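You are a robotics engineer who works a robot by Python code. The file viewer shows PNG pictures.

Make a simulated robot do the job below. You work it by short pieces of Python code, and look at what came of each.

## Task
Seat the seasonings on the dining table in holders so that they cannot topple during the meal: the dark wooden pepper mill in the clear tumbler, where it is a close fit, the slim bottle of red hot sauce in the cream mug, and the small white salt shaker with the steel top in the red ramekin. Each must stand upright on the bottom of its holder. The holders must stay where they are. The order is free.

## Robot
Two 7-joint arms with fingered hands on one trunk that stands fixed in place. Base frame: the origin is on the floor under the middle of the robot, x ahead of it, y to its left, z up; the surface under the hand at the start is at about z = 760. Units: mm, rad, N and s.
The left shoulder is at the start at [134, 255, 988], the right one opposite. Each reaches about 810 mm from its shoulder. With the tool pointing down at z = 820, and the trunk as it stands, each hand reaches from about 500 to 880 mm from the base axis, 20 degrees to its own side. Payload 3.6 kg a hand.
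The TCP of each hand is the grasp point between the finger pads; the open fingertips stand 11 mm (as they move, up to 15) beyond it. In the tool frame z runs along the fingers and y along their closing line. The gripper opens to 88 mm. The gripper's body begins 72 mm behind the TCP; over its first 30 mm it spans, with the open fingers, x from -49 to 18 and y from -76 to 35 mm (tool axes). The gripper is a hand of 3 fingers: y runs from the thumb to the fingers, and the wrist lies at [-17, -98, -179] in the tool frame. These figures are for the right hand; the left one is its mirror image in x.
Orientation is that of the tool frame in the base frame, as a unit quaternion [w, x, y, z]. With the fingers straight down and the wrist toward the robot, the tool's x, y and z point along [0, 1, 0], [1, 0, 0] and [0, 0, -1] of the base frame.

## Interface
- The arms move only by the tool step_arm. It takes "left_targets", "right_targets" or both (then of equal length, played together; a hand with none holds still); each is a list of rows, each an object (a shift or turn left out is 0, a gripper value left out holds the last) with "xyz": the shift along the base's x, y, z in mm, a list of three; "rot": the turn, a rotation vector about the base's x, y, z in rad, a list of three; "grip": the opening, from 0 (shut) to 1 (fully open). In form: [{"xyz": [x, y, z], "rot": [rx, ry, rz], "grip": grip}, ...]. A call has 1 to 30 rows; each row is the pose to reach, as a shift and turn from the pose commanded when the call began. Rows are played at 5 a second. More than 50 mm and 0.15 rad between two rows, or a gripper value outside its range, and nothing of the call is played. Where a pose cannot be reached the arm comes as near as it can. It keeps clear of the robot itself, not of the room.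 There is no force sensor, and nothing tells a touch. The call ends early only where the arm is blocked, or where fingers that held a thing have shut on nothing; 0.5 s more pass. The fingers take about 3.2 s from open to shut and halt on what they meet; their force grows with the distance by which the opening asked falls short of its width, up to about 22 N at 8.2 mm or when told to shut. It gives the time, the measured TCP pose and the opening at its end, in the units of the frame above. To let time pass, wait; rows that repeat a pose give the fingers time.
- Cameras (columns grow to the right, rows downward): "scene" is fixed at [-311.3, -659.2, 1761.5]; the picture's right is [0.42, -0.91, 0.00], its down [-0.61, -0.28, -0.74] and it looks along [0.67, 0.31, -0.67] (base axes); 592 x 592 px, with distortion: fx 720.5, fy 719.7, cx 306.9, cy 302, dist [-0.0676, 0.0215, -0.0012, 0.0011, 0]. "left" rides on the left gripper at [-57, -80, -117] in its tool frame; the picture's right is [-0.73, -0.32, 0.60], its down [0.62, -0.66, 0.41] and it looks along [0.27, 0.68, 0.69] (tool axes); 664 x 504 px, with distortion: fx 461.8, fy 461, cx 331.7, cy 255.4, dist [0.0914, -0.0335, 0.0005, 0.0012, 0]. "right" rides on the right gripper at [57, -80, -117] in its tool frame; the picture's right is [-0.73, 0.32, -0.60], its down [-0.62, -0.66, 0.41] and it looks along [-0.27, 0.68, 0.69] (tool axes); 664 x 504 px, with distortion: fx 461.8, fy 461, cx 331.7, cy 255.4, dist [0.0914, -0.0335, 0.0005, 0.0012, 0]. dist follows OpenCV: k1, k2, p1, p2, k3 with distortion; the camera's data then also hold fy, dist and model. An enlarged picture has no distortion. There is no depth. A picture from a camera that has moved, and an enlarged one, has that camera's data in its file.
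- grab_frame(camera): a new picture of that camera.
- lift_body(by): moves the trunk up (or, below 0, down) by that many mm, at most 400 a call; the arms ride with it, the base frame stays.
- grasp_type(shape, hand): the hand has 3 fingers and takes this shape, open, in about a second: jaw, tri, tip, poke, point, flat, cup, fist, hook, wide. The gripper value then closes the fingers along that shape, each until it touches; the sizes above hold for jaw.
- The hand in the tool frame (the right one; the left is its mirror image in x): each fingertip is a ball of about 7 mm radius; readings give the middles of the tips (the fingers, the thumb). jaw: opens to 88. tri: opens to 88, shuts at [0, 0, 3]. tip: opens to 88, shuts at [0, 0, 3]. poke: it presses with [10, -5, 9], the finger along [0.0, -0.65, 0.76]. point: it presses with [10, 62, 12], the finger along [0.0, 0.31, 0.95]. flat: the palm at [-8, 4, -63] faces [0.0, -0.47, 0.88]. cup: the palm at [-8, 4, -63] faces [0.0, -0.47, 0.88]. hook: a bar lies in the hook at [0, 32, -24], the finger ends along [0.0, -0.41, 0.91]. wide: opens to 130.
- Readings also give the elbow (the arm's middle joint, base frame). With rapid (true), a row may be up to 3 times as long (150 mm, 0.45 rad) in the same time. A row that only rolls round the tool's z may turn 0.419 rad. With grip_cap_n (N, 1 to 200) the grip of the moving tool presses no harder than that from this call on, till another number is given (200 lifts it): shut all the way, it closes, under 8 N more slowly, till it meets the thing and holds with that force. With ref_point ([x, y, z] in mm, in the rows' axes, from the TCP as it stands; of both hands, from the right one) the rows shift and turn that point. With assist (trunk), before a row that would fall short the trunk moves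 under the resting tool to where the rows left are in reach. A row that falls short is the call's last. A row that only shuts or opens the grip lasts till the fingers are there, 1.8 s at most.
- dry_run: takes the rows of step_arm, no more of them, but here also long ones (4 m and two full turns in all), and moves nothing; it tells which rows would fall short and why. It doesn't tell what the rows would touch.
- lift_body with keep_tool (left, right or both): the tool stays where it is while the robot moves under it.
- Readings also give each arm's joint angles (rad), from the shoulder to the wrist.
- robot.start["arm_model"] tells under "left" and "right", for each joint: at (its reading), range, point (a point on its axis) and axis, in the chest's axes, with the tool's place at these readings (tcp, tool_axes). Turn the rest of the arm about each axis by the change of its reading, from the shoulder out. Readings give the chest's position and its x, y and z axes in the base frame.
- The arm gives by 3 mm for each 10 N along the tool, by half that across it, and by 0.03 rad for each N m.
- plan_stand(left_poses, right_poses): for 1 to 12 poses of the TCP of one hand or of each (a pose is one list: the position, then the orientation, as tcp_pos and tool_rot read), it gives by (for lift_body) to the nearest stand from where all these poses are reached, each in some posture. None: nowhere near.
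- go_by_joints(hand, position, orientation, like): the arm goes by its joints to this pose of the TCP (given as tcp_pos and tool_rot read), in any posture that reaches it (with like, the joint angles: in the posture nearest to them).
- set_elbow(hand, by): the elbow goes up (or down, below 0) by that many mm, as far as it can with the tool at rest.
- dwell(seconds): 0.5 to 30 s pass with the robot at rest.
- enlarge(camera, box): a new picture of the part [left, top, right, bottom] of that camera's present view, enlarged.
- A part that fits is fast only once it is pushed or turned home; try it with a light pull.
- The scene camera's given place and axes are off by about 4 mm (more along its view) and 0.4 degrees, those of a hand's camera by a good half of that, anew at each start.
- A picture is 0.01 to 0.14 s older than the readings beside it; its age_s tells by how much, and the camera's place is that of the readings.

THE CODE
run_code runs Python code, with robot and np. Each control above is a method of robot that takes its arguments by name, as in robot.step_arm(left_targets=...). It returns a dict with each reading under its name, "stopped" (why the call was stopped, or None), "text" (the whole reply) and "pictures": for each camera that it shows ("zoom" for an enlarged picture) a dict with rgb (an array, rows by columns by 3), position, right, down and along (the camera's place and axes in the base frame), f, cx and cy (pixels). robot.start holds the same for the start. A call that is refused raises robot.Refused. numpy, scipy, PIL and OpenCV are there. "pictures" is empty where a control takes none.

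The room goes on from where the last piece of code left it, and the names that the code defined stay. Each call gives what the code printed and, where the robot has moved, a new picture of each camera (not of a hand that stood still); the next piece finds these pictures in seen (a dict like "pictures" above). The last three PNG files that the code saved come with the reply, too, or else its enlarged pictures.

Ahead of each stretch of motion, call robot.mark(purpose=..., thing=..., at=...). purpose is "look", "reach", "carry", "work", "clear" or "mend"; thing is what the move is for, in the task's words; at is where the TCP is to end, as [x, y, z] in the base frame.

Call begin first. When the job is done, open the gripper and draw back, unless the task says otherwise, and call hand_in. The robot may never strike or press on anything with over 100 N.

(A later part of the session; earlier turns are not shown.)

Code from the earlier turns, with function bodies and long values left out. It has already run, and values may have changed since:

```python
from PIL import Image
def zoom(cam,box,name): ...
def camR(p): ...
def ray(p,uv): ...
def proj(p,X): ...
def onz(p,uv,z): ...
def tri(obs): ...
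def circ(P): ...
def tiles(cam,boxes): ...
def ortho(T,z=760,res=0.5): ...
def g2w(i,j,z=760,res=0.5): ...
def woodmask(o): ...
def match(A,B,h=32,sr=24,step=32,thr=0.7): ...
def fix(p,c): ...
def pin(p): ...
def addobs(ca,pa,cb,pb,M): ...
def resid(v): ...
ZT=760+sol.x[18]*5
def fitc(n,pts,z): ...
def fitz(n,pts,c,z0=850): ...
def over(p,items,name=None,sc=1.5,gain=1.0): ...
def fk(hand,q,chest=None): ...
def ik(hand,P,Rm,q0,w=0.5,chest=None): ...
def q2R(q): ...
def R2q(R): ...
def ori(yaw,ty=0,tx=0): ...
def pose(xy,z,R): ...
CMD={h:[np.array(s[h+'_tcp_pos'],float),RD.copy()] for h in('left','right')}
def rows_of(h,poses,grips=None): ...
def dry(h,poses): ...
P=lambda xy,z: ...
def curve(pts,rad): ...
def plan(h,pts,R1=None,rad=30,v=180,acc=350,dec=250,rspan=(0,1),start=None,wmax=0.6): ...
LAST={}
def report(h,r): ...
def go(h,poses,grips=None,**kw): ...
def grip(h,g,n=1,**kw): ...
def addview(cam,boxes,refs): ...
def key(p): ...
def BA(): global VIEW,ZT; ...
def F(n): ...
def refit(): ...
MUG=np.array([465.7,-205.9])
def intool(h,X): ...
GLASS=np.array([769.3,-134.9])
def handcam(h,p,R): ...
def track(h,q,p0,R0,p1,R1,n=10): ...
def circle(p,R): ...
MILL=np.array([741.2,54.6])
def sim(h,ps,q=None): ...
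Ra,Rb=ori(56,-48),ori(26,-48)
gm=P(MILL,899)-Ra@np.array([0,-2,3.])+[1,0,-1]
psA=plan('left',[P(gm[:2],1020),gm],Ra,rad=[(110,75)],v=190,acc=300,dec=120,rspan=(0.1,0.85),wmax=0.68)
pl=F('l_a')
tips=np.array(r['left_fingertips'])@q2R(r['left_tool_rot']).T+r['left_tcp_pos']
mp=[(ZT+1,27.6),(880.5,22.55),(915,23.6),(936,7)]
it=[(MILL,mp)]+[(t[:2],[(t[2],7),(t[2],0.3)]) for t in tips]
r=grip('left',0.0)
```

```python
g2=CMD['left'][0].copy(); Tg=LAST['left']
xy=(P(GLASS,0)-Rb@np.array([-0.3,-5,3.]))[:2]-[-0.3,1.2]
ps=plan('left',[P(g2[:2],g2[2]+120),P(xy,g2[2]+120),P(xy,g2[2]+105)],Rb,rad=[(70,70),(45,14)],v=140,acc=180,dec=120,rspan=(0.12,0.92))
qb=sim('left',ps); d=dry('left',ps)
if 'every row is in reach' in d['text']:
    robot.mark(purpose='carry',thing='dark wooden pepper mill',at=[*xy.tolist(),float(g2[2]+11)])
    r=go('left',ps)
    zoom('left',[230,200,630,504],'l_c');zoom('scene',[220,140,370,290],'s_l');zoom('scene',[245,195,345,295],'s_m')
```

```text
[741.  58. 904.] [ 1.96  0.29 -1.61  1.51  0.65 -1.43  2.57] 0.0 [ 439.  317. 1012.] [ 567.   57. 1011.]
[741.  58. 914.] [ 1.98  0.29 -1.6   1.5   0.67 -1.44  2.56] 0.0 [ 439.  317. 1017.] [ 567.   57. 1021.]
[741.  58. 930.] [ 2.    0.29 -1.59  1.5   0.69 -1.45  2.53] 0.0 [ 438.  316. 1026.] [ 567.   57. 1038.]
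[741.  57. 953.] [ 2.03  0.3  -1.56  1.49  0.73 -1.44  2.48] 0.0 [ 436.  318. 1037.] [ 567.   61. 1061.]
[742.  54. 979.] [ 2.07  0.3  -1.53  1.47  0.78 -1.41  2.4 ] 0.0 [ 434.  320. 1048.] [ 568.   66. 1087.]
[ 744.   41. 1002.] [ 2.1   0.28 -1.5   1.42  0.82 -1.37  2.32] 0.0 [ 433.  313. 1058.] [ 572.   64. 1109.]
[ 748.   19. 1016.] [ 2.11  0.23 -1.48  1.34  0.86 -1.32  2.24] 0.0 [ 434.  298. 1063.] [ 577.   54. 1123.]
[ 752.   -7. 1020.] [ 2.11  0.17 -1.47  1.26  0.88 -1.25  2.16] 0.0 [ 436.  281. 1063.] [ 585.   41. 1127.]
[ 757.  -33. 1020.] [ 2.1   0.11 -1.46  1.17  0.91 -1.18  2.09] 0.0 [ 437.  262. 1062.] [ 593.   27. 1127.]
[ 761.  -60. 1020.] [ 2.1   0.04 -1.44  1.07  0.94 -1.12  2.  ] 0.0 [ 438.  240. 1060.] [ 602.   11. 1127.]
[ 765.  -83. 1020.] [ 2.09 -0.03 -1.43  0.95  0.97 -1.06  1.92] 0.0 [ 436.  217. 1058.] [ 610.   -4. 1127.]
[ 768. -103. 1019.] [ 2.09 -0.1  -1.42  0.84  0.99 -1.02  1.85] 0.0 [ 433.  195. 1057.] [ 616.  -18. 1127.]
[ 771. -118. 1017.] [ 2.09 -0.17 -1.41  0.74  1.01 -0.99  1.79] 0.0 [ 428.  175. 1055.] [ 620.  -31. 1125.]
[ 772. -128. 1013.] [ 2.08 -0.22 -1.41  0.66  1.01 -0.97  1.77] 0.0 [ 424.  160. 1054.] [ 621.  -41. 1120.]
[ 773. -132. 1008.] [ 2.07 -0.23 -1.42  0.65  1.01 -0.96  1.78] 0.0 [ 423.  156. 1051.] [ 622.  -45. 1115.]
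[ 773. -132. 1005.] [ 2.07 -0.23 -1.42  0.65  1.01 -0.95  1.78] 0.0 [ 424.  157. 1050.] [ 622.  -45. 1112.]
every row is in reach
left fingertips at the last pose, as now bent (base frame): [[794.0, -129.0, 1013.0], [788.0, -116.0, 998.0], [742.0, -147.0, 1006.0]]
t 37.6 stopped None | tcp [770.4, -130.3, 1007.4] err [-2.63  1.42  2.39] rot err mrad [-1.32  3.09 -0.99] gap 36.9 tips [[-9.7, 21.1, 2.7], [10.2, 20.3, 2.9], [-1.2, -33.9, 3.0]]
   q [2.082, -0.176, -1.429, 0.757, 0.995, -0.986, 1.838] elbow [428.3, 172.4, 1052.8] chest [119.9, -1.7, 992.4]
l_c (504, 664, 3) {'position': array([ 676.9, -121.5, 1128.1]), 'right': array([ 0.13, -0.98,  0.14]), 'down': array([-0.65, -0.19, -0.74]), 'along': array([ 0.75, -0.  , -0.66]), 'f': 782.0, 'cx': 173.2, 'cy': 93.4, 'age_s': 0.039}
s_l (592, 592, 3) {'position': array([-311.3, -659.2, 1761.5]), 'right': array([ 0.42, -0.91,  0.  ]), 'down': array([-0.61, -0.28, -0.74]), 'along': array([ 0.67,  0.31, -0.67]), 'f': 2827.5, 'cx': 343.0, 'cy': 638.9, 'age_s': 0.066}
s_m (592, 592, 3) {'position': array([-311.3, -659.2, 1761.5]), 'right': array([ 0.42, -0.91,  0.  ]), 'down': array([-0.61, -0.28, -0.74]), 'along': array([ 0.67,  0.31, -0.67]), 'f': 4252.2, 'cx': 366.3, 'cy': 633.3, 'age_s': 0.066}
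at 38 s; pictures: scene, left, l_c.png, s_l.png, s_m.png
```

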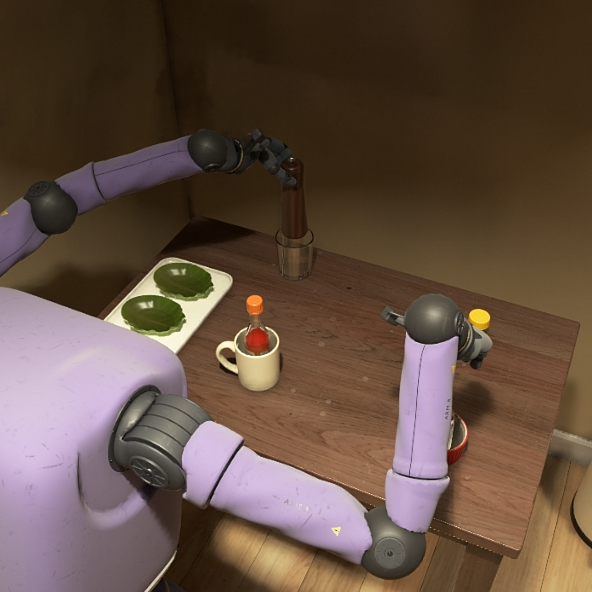

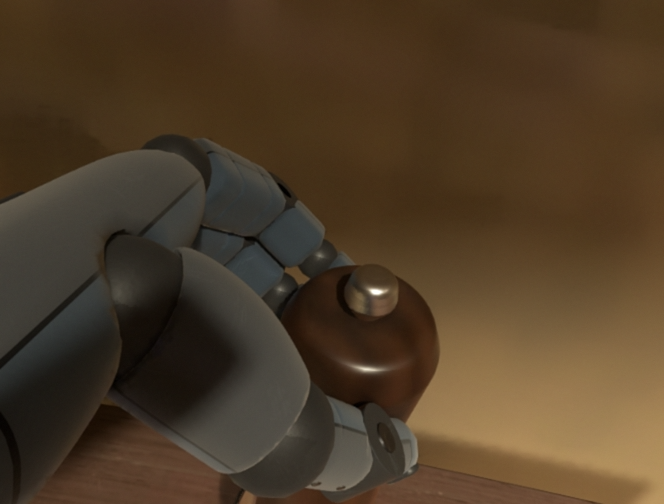

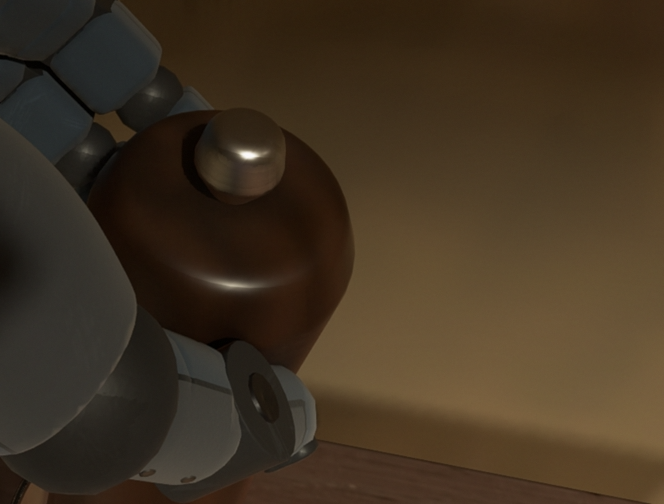

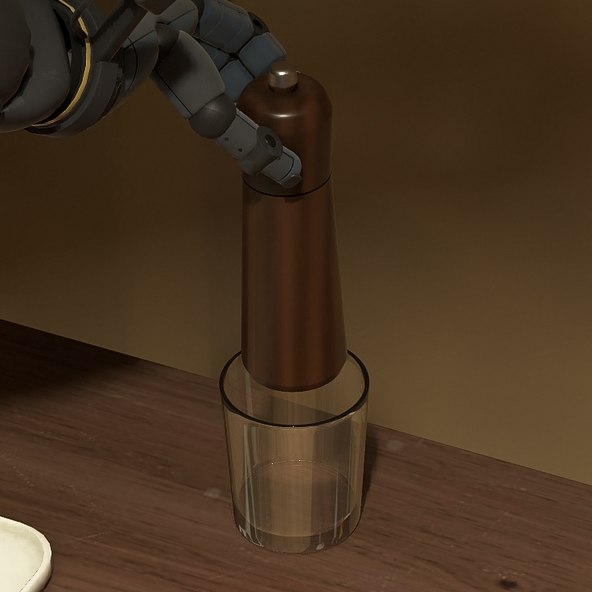

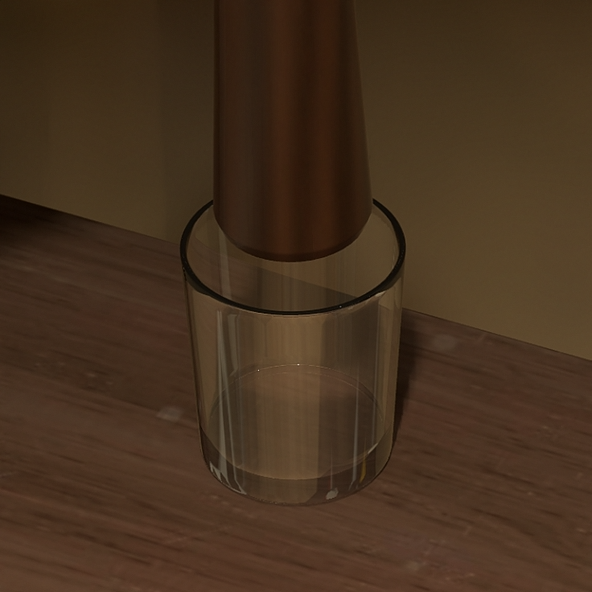

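```python
dz=LAST['left']['left_tcp_pos'][2]-Tg['left_tcp_pos'][2];print('lift',dz)
mb=[(218,222),(230,243),(255,256),(290,262),(322,258),(350,245),(368,221)]
for d_ in (-1.5,0,1.5):
    print(d_,'base',fitc('s_m',mb,ZT+1+dz+d_),'seam',fitc('s_l',[(245,183),(257,191),(280,196),(300,194),(318,188),(330,178)],880.5+dz+d_),'knob',onz(F('s_l'),[(283,75)],935.6+dz+d_)[0],onz(F('l_c'),[(240.5,153)],935.3+dz+d_)[0])
print('rim',fitc('s_m',[(181,250),(192,219),(190,281),(215,299),(250,311),(290,315),(335,311),(372,297),(397,276),(406,249),(396,219)],854))
print('gl base',fitc('s_m',[(203,452),(222,483),(255,500),(297,506),(340,499),(372,481),(390,455)],ZT+1))
print('gl floor',fitz('s_m',[(205,428),(218,452),(250,472),(295,480),(340,473),(372,453),(385,428),(370,392),(340,372),(297,364),(258,370),(225,390)],GLASS,774))
zoom('left',[190,400,390,504],'l_d')
bc=fitc('s_m',mb,ZT+1+dz)[:2]
it=[(GLASS,[(854,39.8),(774,32.5)]),(bc,[(ZT+1+dz,27.6)])]
Image.fromarray(np.hstack([over(F('l_d'),it,gain=1.8,sc=888/504),over(F('s_m'),it,gain=1.8)])).save('o1.png')
```

```text
lift 105.79999999999995
-1.5 base [ 768.68 -135.74   26.36    0.13] seam [ 769.5  -132.29   23.29    0.22] knob [ 767.73 -132.77 1039.9 ] [ 766.39 -134.95 1039.6 ]
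0 base [ 766.88 -136.62   26.32    0.13] seam [ 767.43 -133.31   23.25    0.22] knob [ 765.49 -133.87 1041.4 ] [ 764.88 -134.74 1041.1 ]
1.5 base [ 765.08 -137.5    26.27    0.13] seam [ 765.35 -134.33   23.2     0.22] knob [ 763.26 -134.97 1042.9 ] [ 763.38 -134.52 1042.6 ]
rim [ 769.25 -135.45   39.75    0.47]
gl base [ 769.22 -135.69   34.51    0.06]
gl floor [774.03  32.82   0.52]
l_d (504, 664, 3) {'position': array([ 676.9, -121.5, 1128.1]), 'right': array([ 0.13, -0.98,  0.14]), 'down': array([-0.65, -0.19, -0.74]), 'along': array([ 0.75, -0.  , -0.66]), 'f': 1554.8, 'cx': 469.9, 'cy': -337.7, 'age_s': 0.039}
at 38 s; pictures: l_d.png
```

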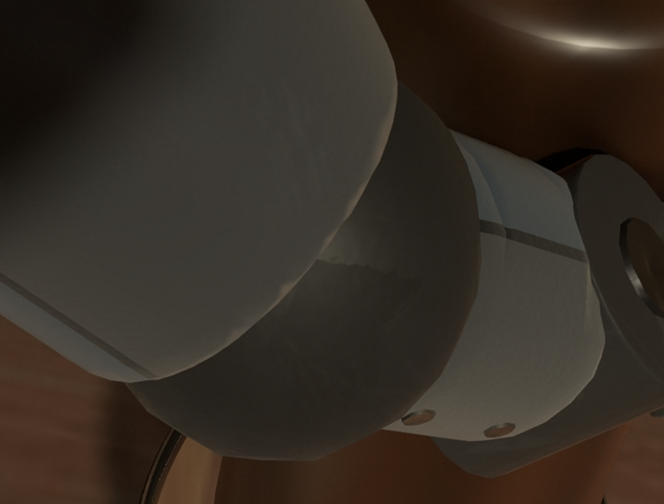

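```python
c=CMD['left'][0]; xy2=c[:2]+[1.7,0.3]
ps=plan('left',[P(xy2,c[2]-15),P(xy2,g2[2]+10)],rad=8,v=70,acc=120,dec=45)
d=dry('left',ps)
if 'every row is in reach' in d['text']:
    r=go('left',ps)
    zoom('left',[230,200,630,504],'l_e');zoom('scene',[220,150,370,300],'s_n');zoom('scene',[245,195,345,295],'s_o')
```

```text
every row is in reach
left fingertips at the last pose, as now bent (base frame): [[796.0, -128.0, 918.0], [790.0, -116.0, 903.0], [744.0, -147.0, 911.0]]
t 40.4 stopped None | tcp [772.3, -129.2, 914.0] err [-2.43  2.22  3.99] rot err mrad [-1.32  3.09 -0.99] gap 36.9 tips [[-9.7, 21.1, 2.7], [10.2, 20.3, 2.9], [-1.2, -33.9, 3.0]]
   q [1.934, -0.12, -1.534, 0.888, 0.841, -0.899, 2.018] elbow [441.0, 189.7, 1008.5] chest [120.0, -1.7, 992.1]
l_e (504, 664, 3) {'position': array([ 679.9, -118.8, 1034.4]), 'right': array([ 0.13, -0.98,  0.15]), 'down': array([-0.65, -0.19, -0.74]), 'along': array([ 0.75, -0.  , -0.66]), 'f': 782.0, 'cx': 173.2, 'cy': 93.4, 'age_s': 0.026}
s_n (592, 592, 3) {'position': array([-311.3, -659.2, 1761.5]), 'right': array([ 0.42, -0.91,  0.  ]), 'down': array([-0.61, -0.28, -0.74]), 'along': array([ 0.67,  0.31, -0.67]), 'f': 2830.7, 'cx': 343.1, 'cy': 599.6, 'age_s': 0.119}
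s_o (592, 592, 3) {'position': array([-311.3, -659.2, 1761.5]), 'right': array([ 0.42, -0.91,  0.  ]), 'down': array([-0.61, -0.28, -0.74]), 'along': array([ 0.67,  0.31, -0.67]), 'f': 4252.2, 'cx': 366.3, 'cy': 633.3, 'age_s': 0.119}
at 40 s; pictures: scene, left, l_e.png, s_n.png, s_o.png
```

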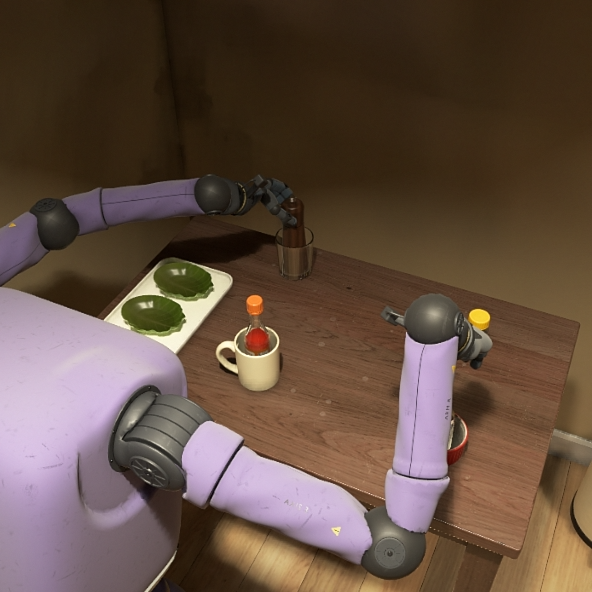

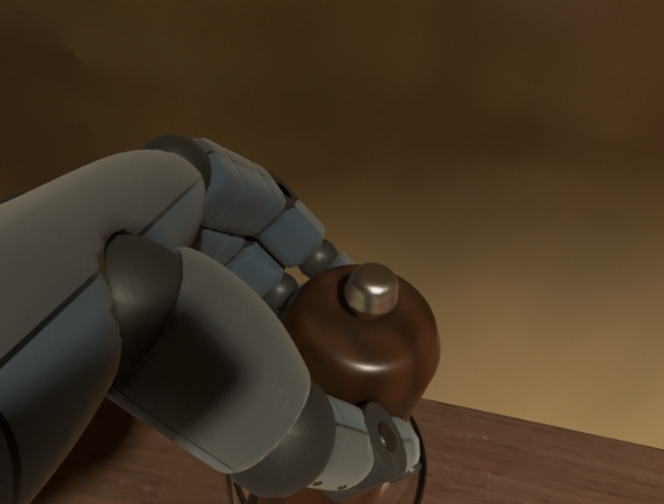

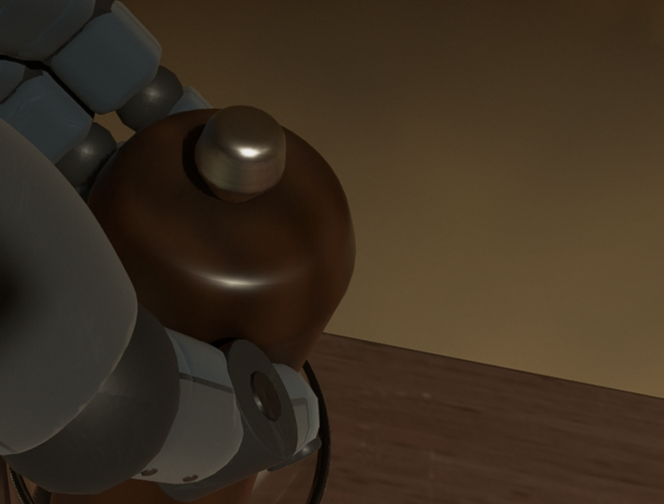

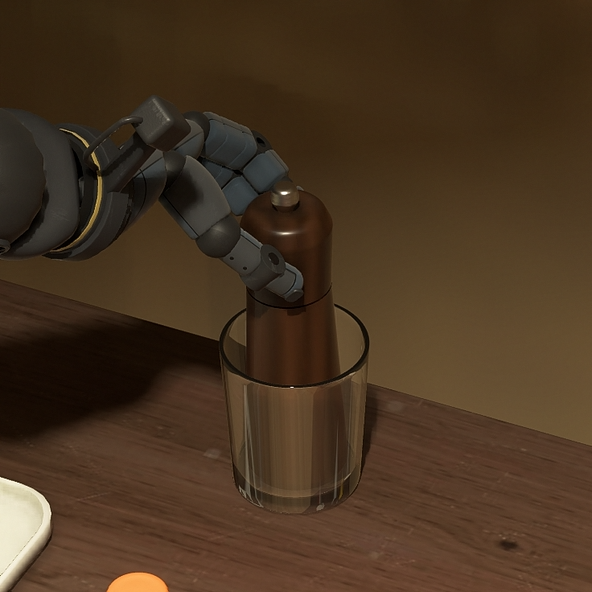

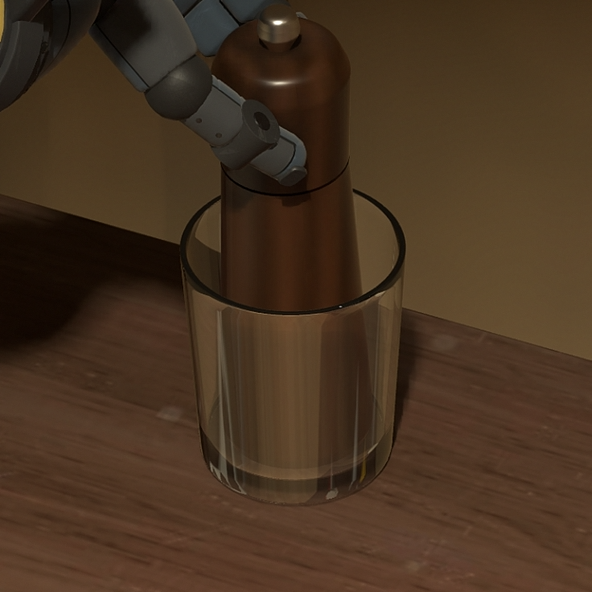

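```python
c,R=CMD['left']; tgt=np.array([700,-45,1035.])
ps=plan('left',[c-R[:,2]*70+[0,0,10],tgt],rad=35,v=170,acc=220,dec=250)
sim('left',ps[2::2]); d=dry('left',ps)
robot.mark(purpose='clear',thing='dark wooden pepper mill',at=tgt.tolist())
r=grip('left',0.9)
if 'every row is in reach' in d['text'] and r['left_finger_gap']>70: r=go('left',ps)
zoom('scene',[240,180,350,290],'s_p');zoom('scene',[200,285,315,400],'s_q');zoom('right',[10,320,270,504],'r_z');
```

```text
[ 764. -109.  937.] [ 1.97 -0.05 -1.52  0.98  0.87 -0.94  2.01] 0.0 [ 442.  210. 1017.] [ 613.  -22. 1045.]
[740. -76. 982.] [ 2.04  0.09 -1.48  1.21  0.91 -1.05  2.04] 0.0 [ 442.  256. 1041.] [ 589.   11. 1090.]
[ 710.  -53. 1021.] [ 2.11  0.19 -1.44  1.38  0.96 -1.15  2.06] 0.0 [ 436.  287. 1063.] [ 559.   34. 1129.]
[ 700.  -45. 1035.] [ 2.13  0.23 -1.43  1.42  0.98 -1.18  2.06] 0.0 [ 432.  297. 1070.] [ 549.   42. 1142.]
every row is in reach
left fingertips at the last pose, as now bent (base frame): [[721.0, -42.0, 1043.0], [715.0, -30.0, 1028.0], [669.0, -61.0, 1036.0]]
t 41.7 stopped None | tcp [772.1, -128.3, 912.7] err [-2.63  3.12  2.69] rot err mrad [-1.32  3.09 -0.99] gap 79.6 tips [[-10.7, 47.3, 4.5], [10.0, 47.6, 3.9], [0.0, -47.9, 1.8]]
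   q [1.932, -0.12, -1.534, 0.892, 0.84, -0.899, 2.019] elbow [438.8, 188.9, 1004.7] chest [120.0, -1.7, 992.0]
t 44.7 stopped None | tcp [698.4, -42.7, 1037.9] err [-1.6  2.3  2.9] rot err mrad [-1.32  3.09 -0.99] gap 80.4 tips [[-10.7, 47.3, 4.5], [10.0, 47.6, 3.9], [0.0, -47.9, 1.8]]
   q [2.145, 0.246, -1.429, 1.464, 0.993, -1.197, 2.082] elbow [430.5, 304.4, 1071.9] chest [119.0, -2.0, 993.3]
s_p (592, 592, 3) {'position': array([-311.3, -659.2, 1761.5]), 'right': array([ 0.42, -0.91,  0.  ]), 'down': array([-0.61, -0.28, -0.74]), 'along': array([ 0.67,  0.31, -0.67]), 'f': 3863.5, 'cx': 359.8, 'cy': 656.1, 'age_s': 0.098}
s_q (592, 592, 3) {'position': array([-311.3, -659.2, 1761.5]), 'right': array([ 0.42, -0.91,  0.  ]), 'down': array([-0.61, -0.28, -0.74]), 'along': array([ 0.67,  0.31, -0.67]), 'f': 3692.0, 'cx': 550.1, 'cy': 87.1, 'age_s': 0.098}
r_z (504, 664, 3) {'position': array([ 405.6, -473.2, 1064.7]), 'right': array([-0.02, -0.8 ,  0.6 ]), 'down': array([-0.87, -0.28, -0.41]), 'along': array([ 0.5 , -0.53, -0.69]), 'f': 1222.3, 'cx': 823.8, 'cy': -152.1, 'age_s': 0.027}
at 45 s; pictures: scene, left, s_p.png, s_q.png, r_z.png
```

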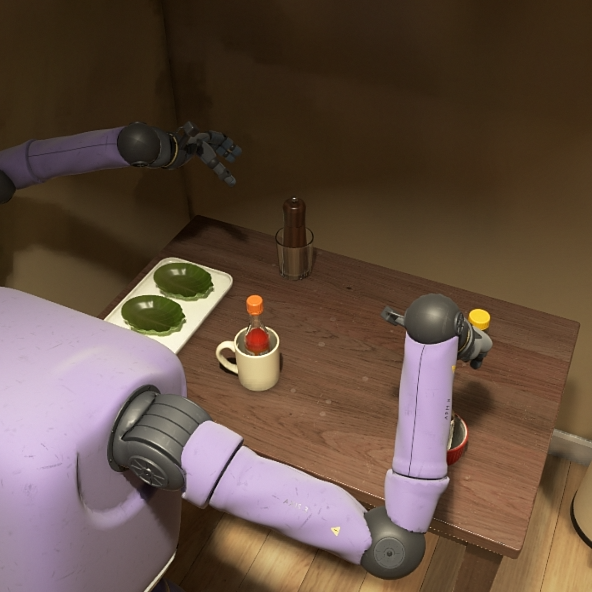

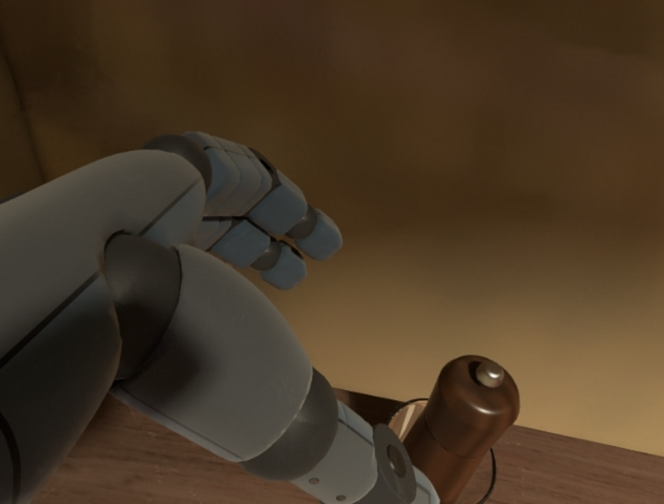

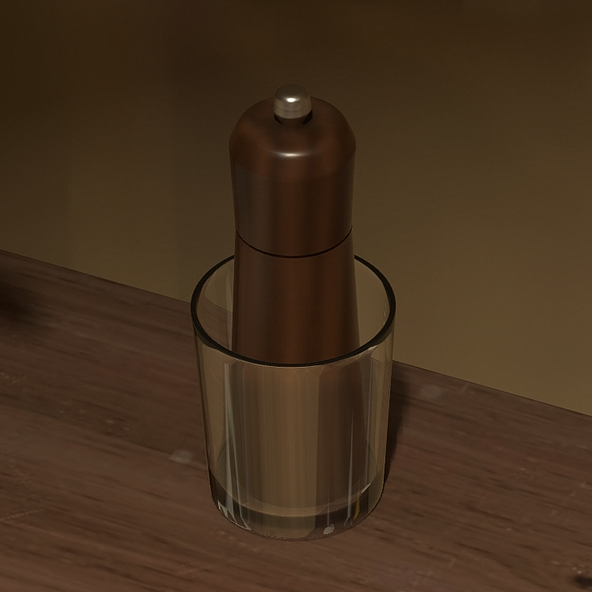

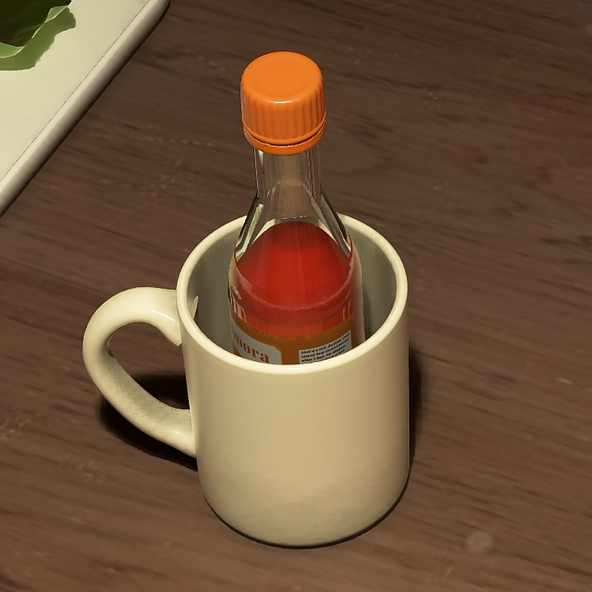

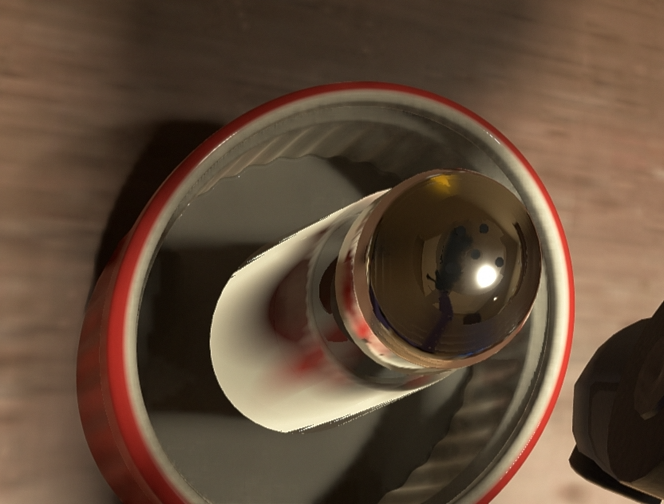

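```python
print('knob',tri([(F('s_p'),(293,101)),(fix(seen['left'],'left'),(490,374))]),'was z 935.6 on table')
print('mill seam',fitc('s_p',[(237,234),(250,247),(272,255),(297,257),(322,253),(342,243),(352,230)],880.5+11.5))
print('tumbler rim',fitc('s_p',[(191,307),(203,338),(240,360),(293,367),(345,359),(383,337),(396,305),(385,277),(205,277)],854),'was',GLASS)
print('sauce cap',fitc('s_q',[(244,130),(256,147),(285,155),(312,147),(326,128)],925.8+6),'mug',fitc('s_q',[(203,492),(230,528),(265,543),(305,548),(350,538),(388,513),(408,478)],ZT+1),'was',MUG)
print('ram',fitc('r_z',[(370,82),(290,93),(215,135),(450,100),(520,155),(565,240),(575,310),(563,390),(525,470)],807.5),'salt base',fitc('r_z',[(228,280),(213,315),(211,355),(224,393),(252,421),(285,432)],ZT+7),'salt cap',fitc('r_z',[(360,212),(342,245),(336,285),(346,325),(372,355)],ZT+75.5))
```

```text
knob (array([ 769.84, -136.03,  947.56]), [np.float64(0.5658296520782868), np.float64(0.5658296520782236)]) was z 935.6 on table
mill seam [ 771.57 -135.08   22.98    0.11]
tumbler rim [ 769.19 -135.6    39.63    0.4 ] was [ 769.3 -134.9]
sauce cap [ 465.42 -207.89   13.5     0.1 ] mug [ 465.08 -206.43   37.68    0.14] was [ 465.7 -205.9]
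ram [ 449.21 -555.45   45.24    0.34] salt base [ 451.33 -557.11   21.11    0.06] salt cap [ 451.46 -556.47   16.69    0.05]
at 45 s; pictures: none, as the robot has not moved
```

Request:
hand_in()

```text
Handed in.
```

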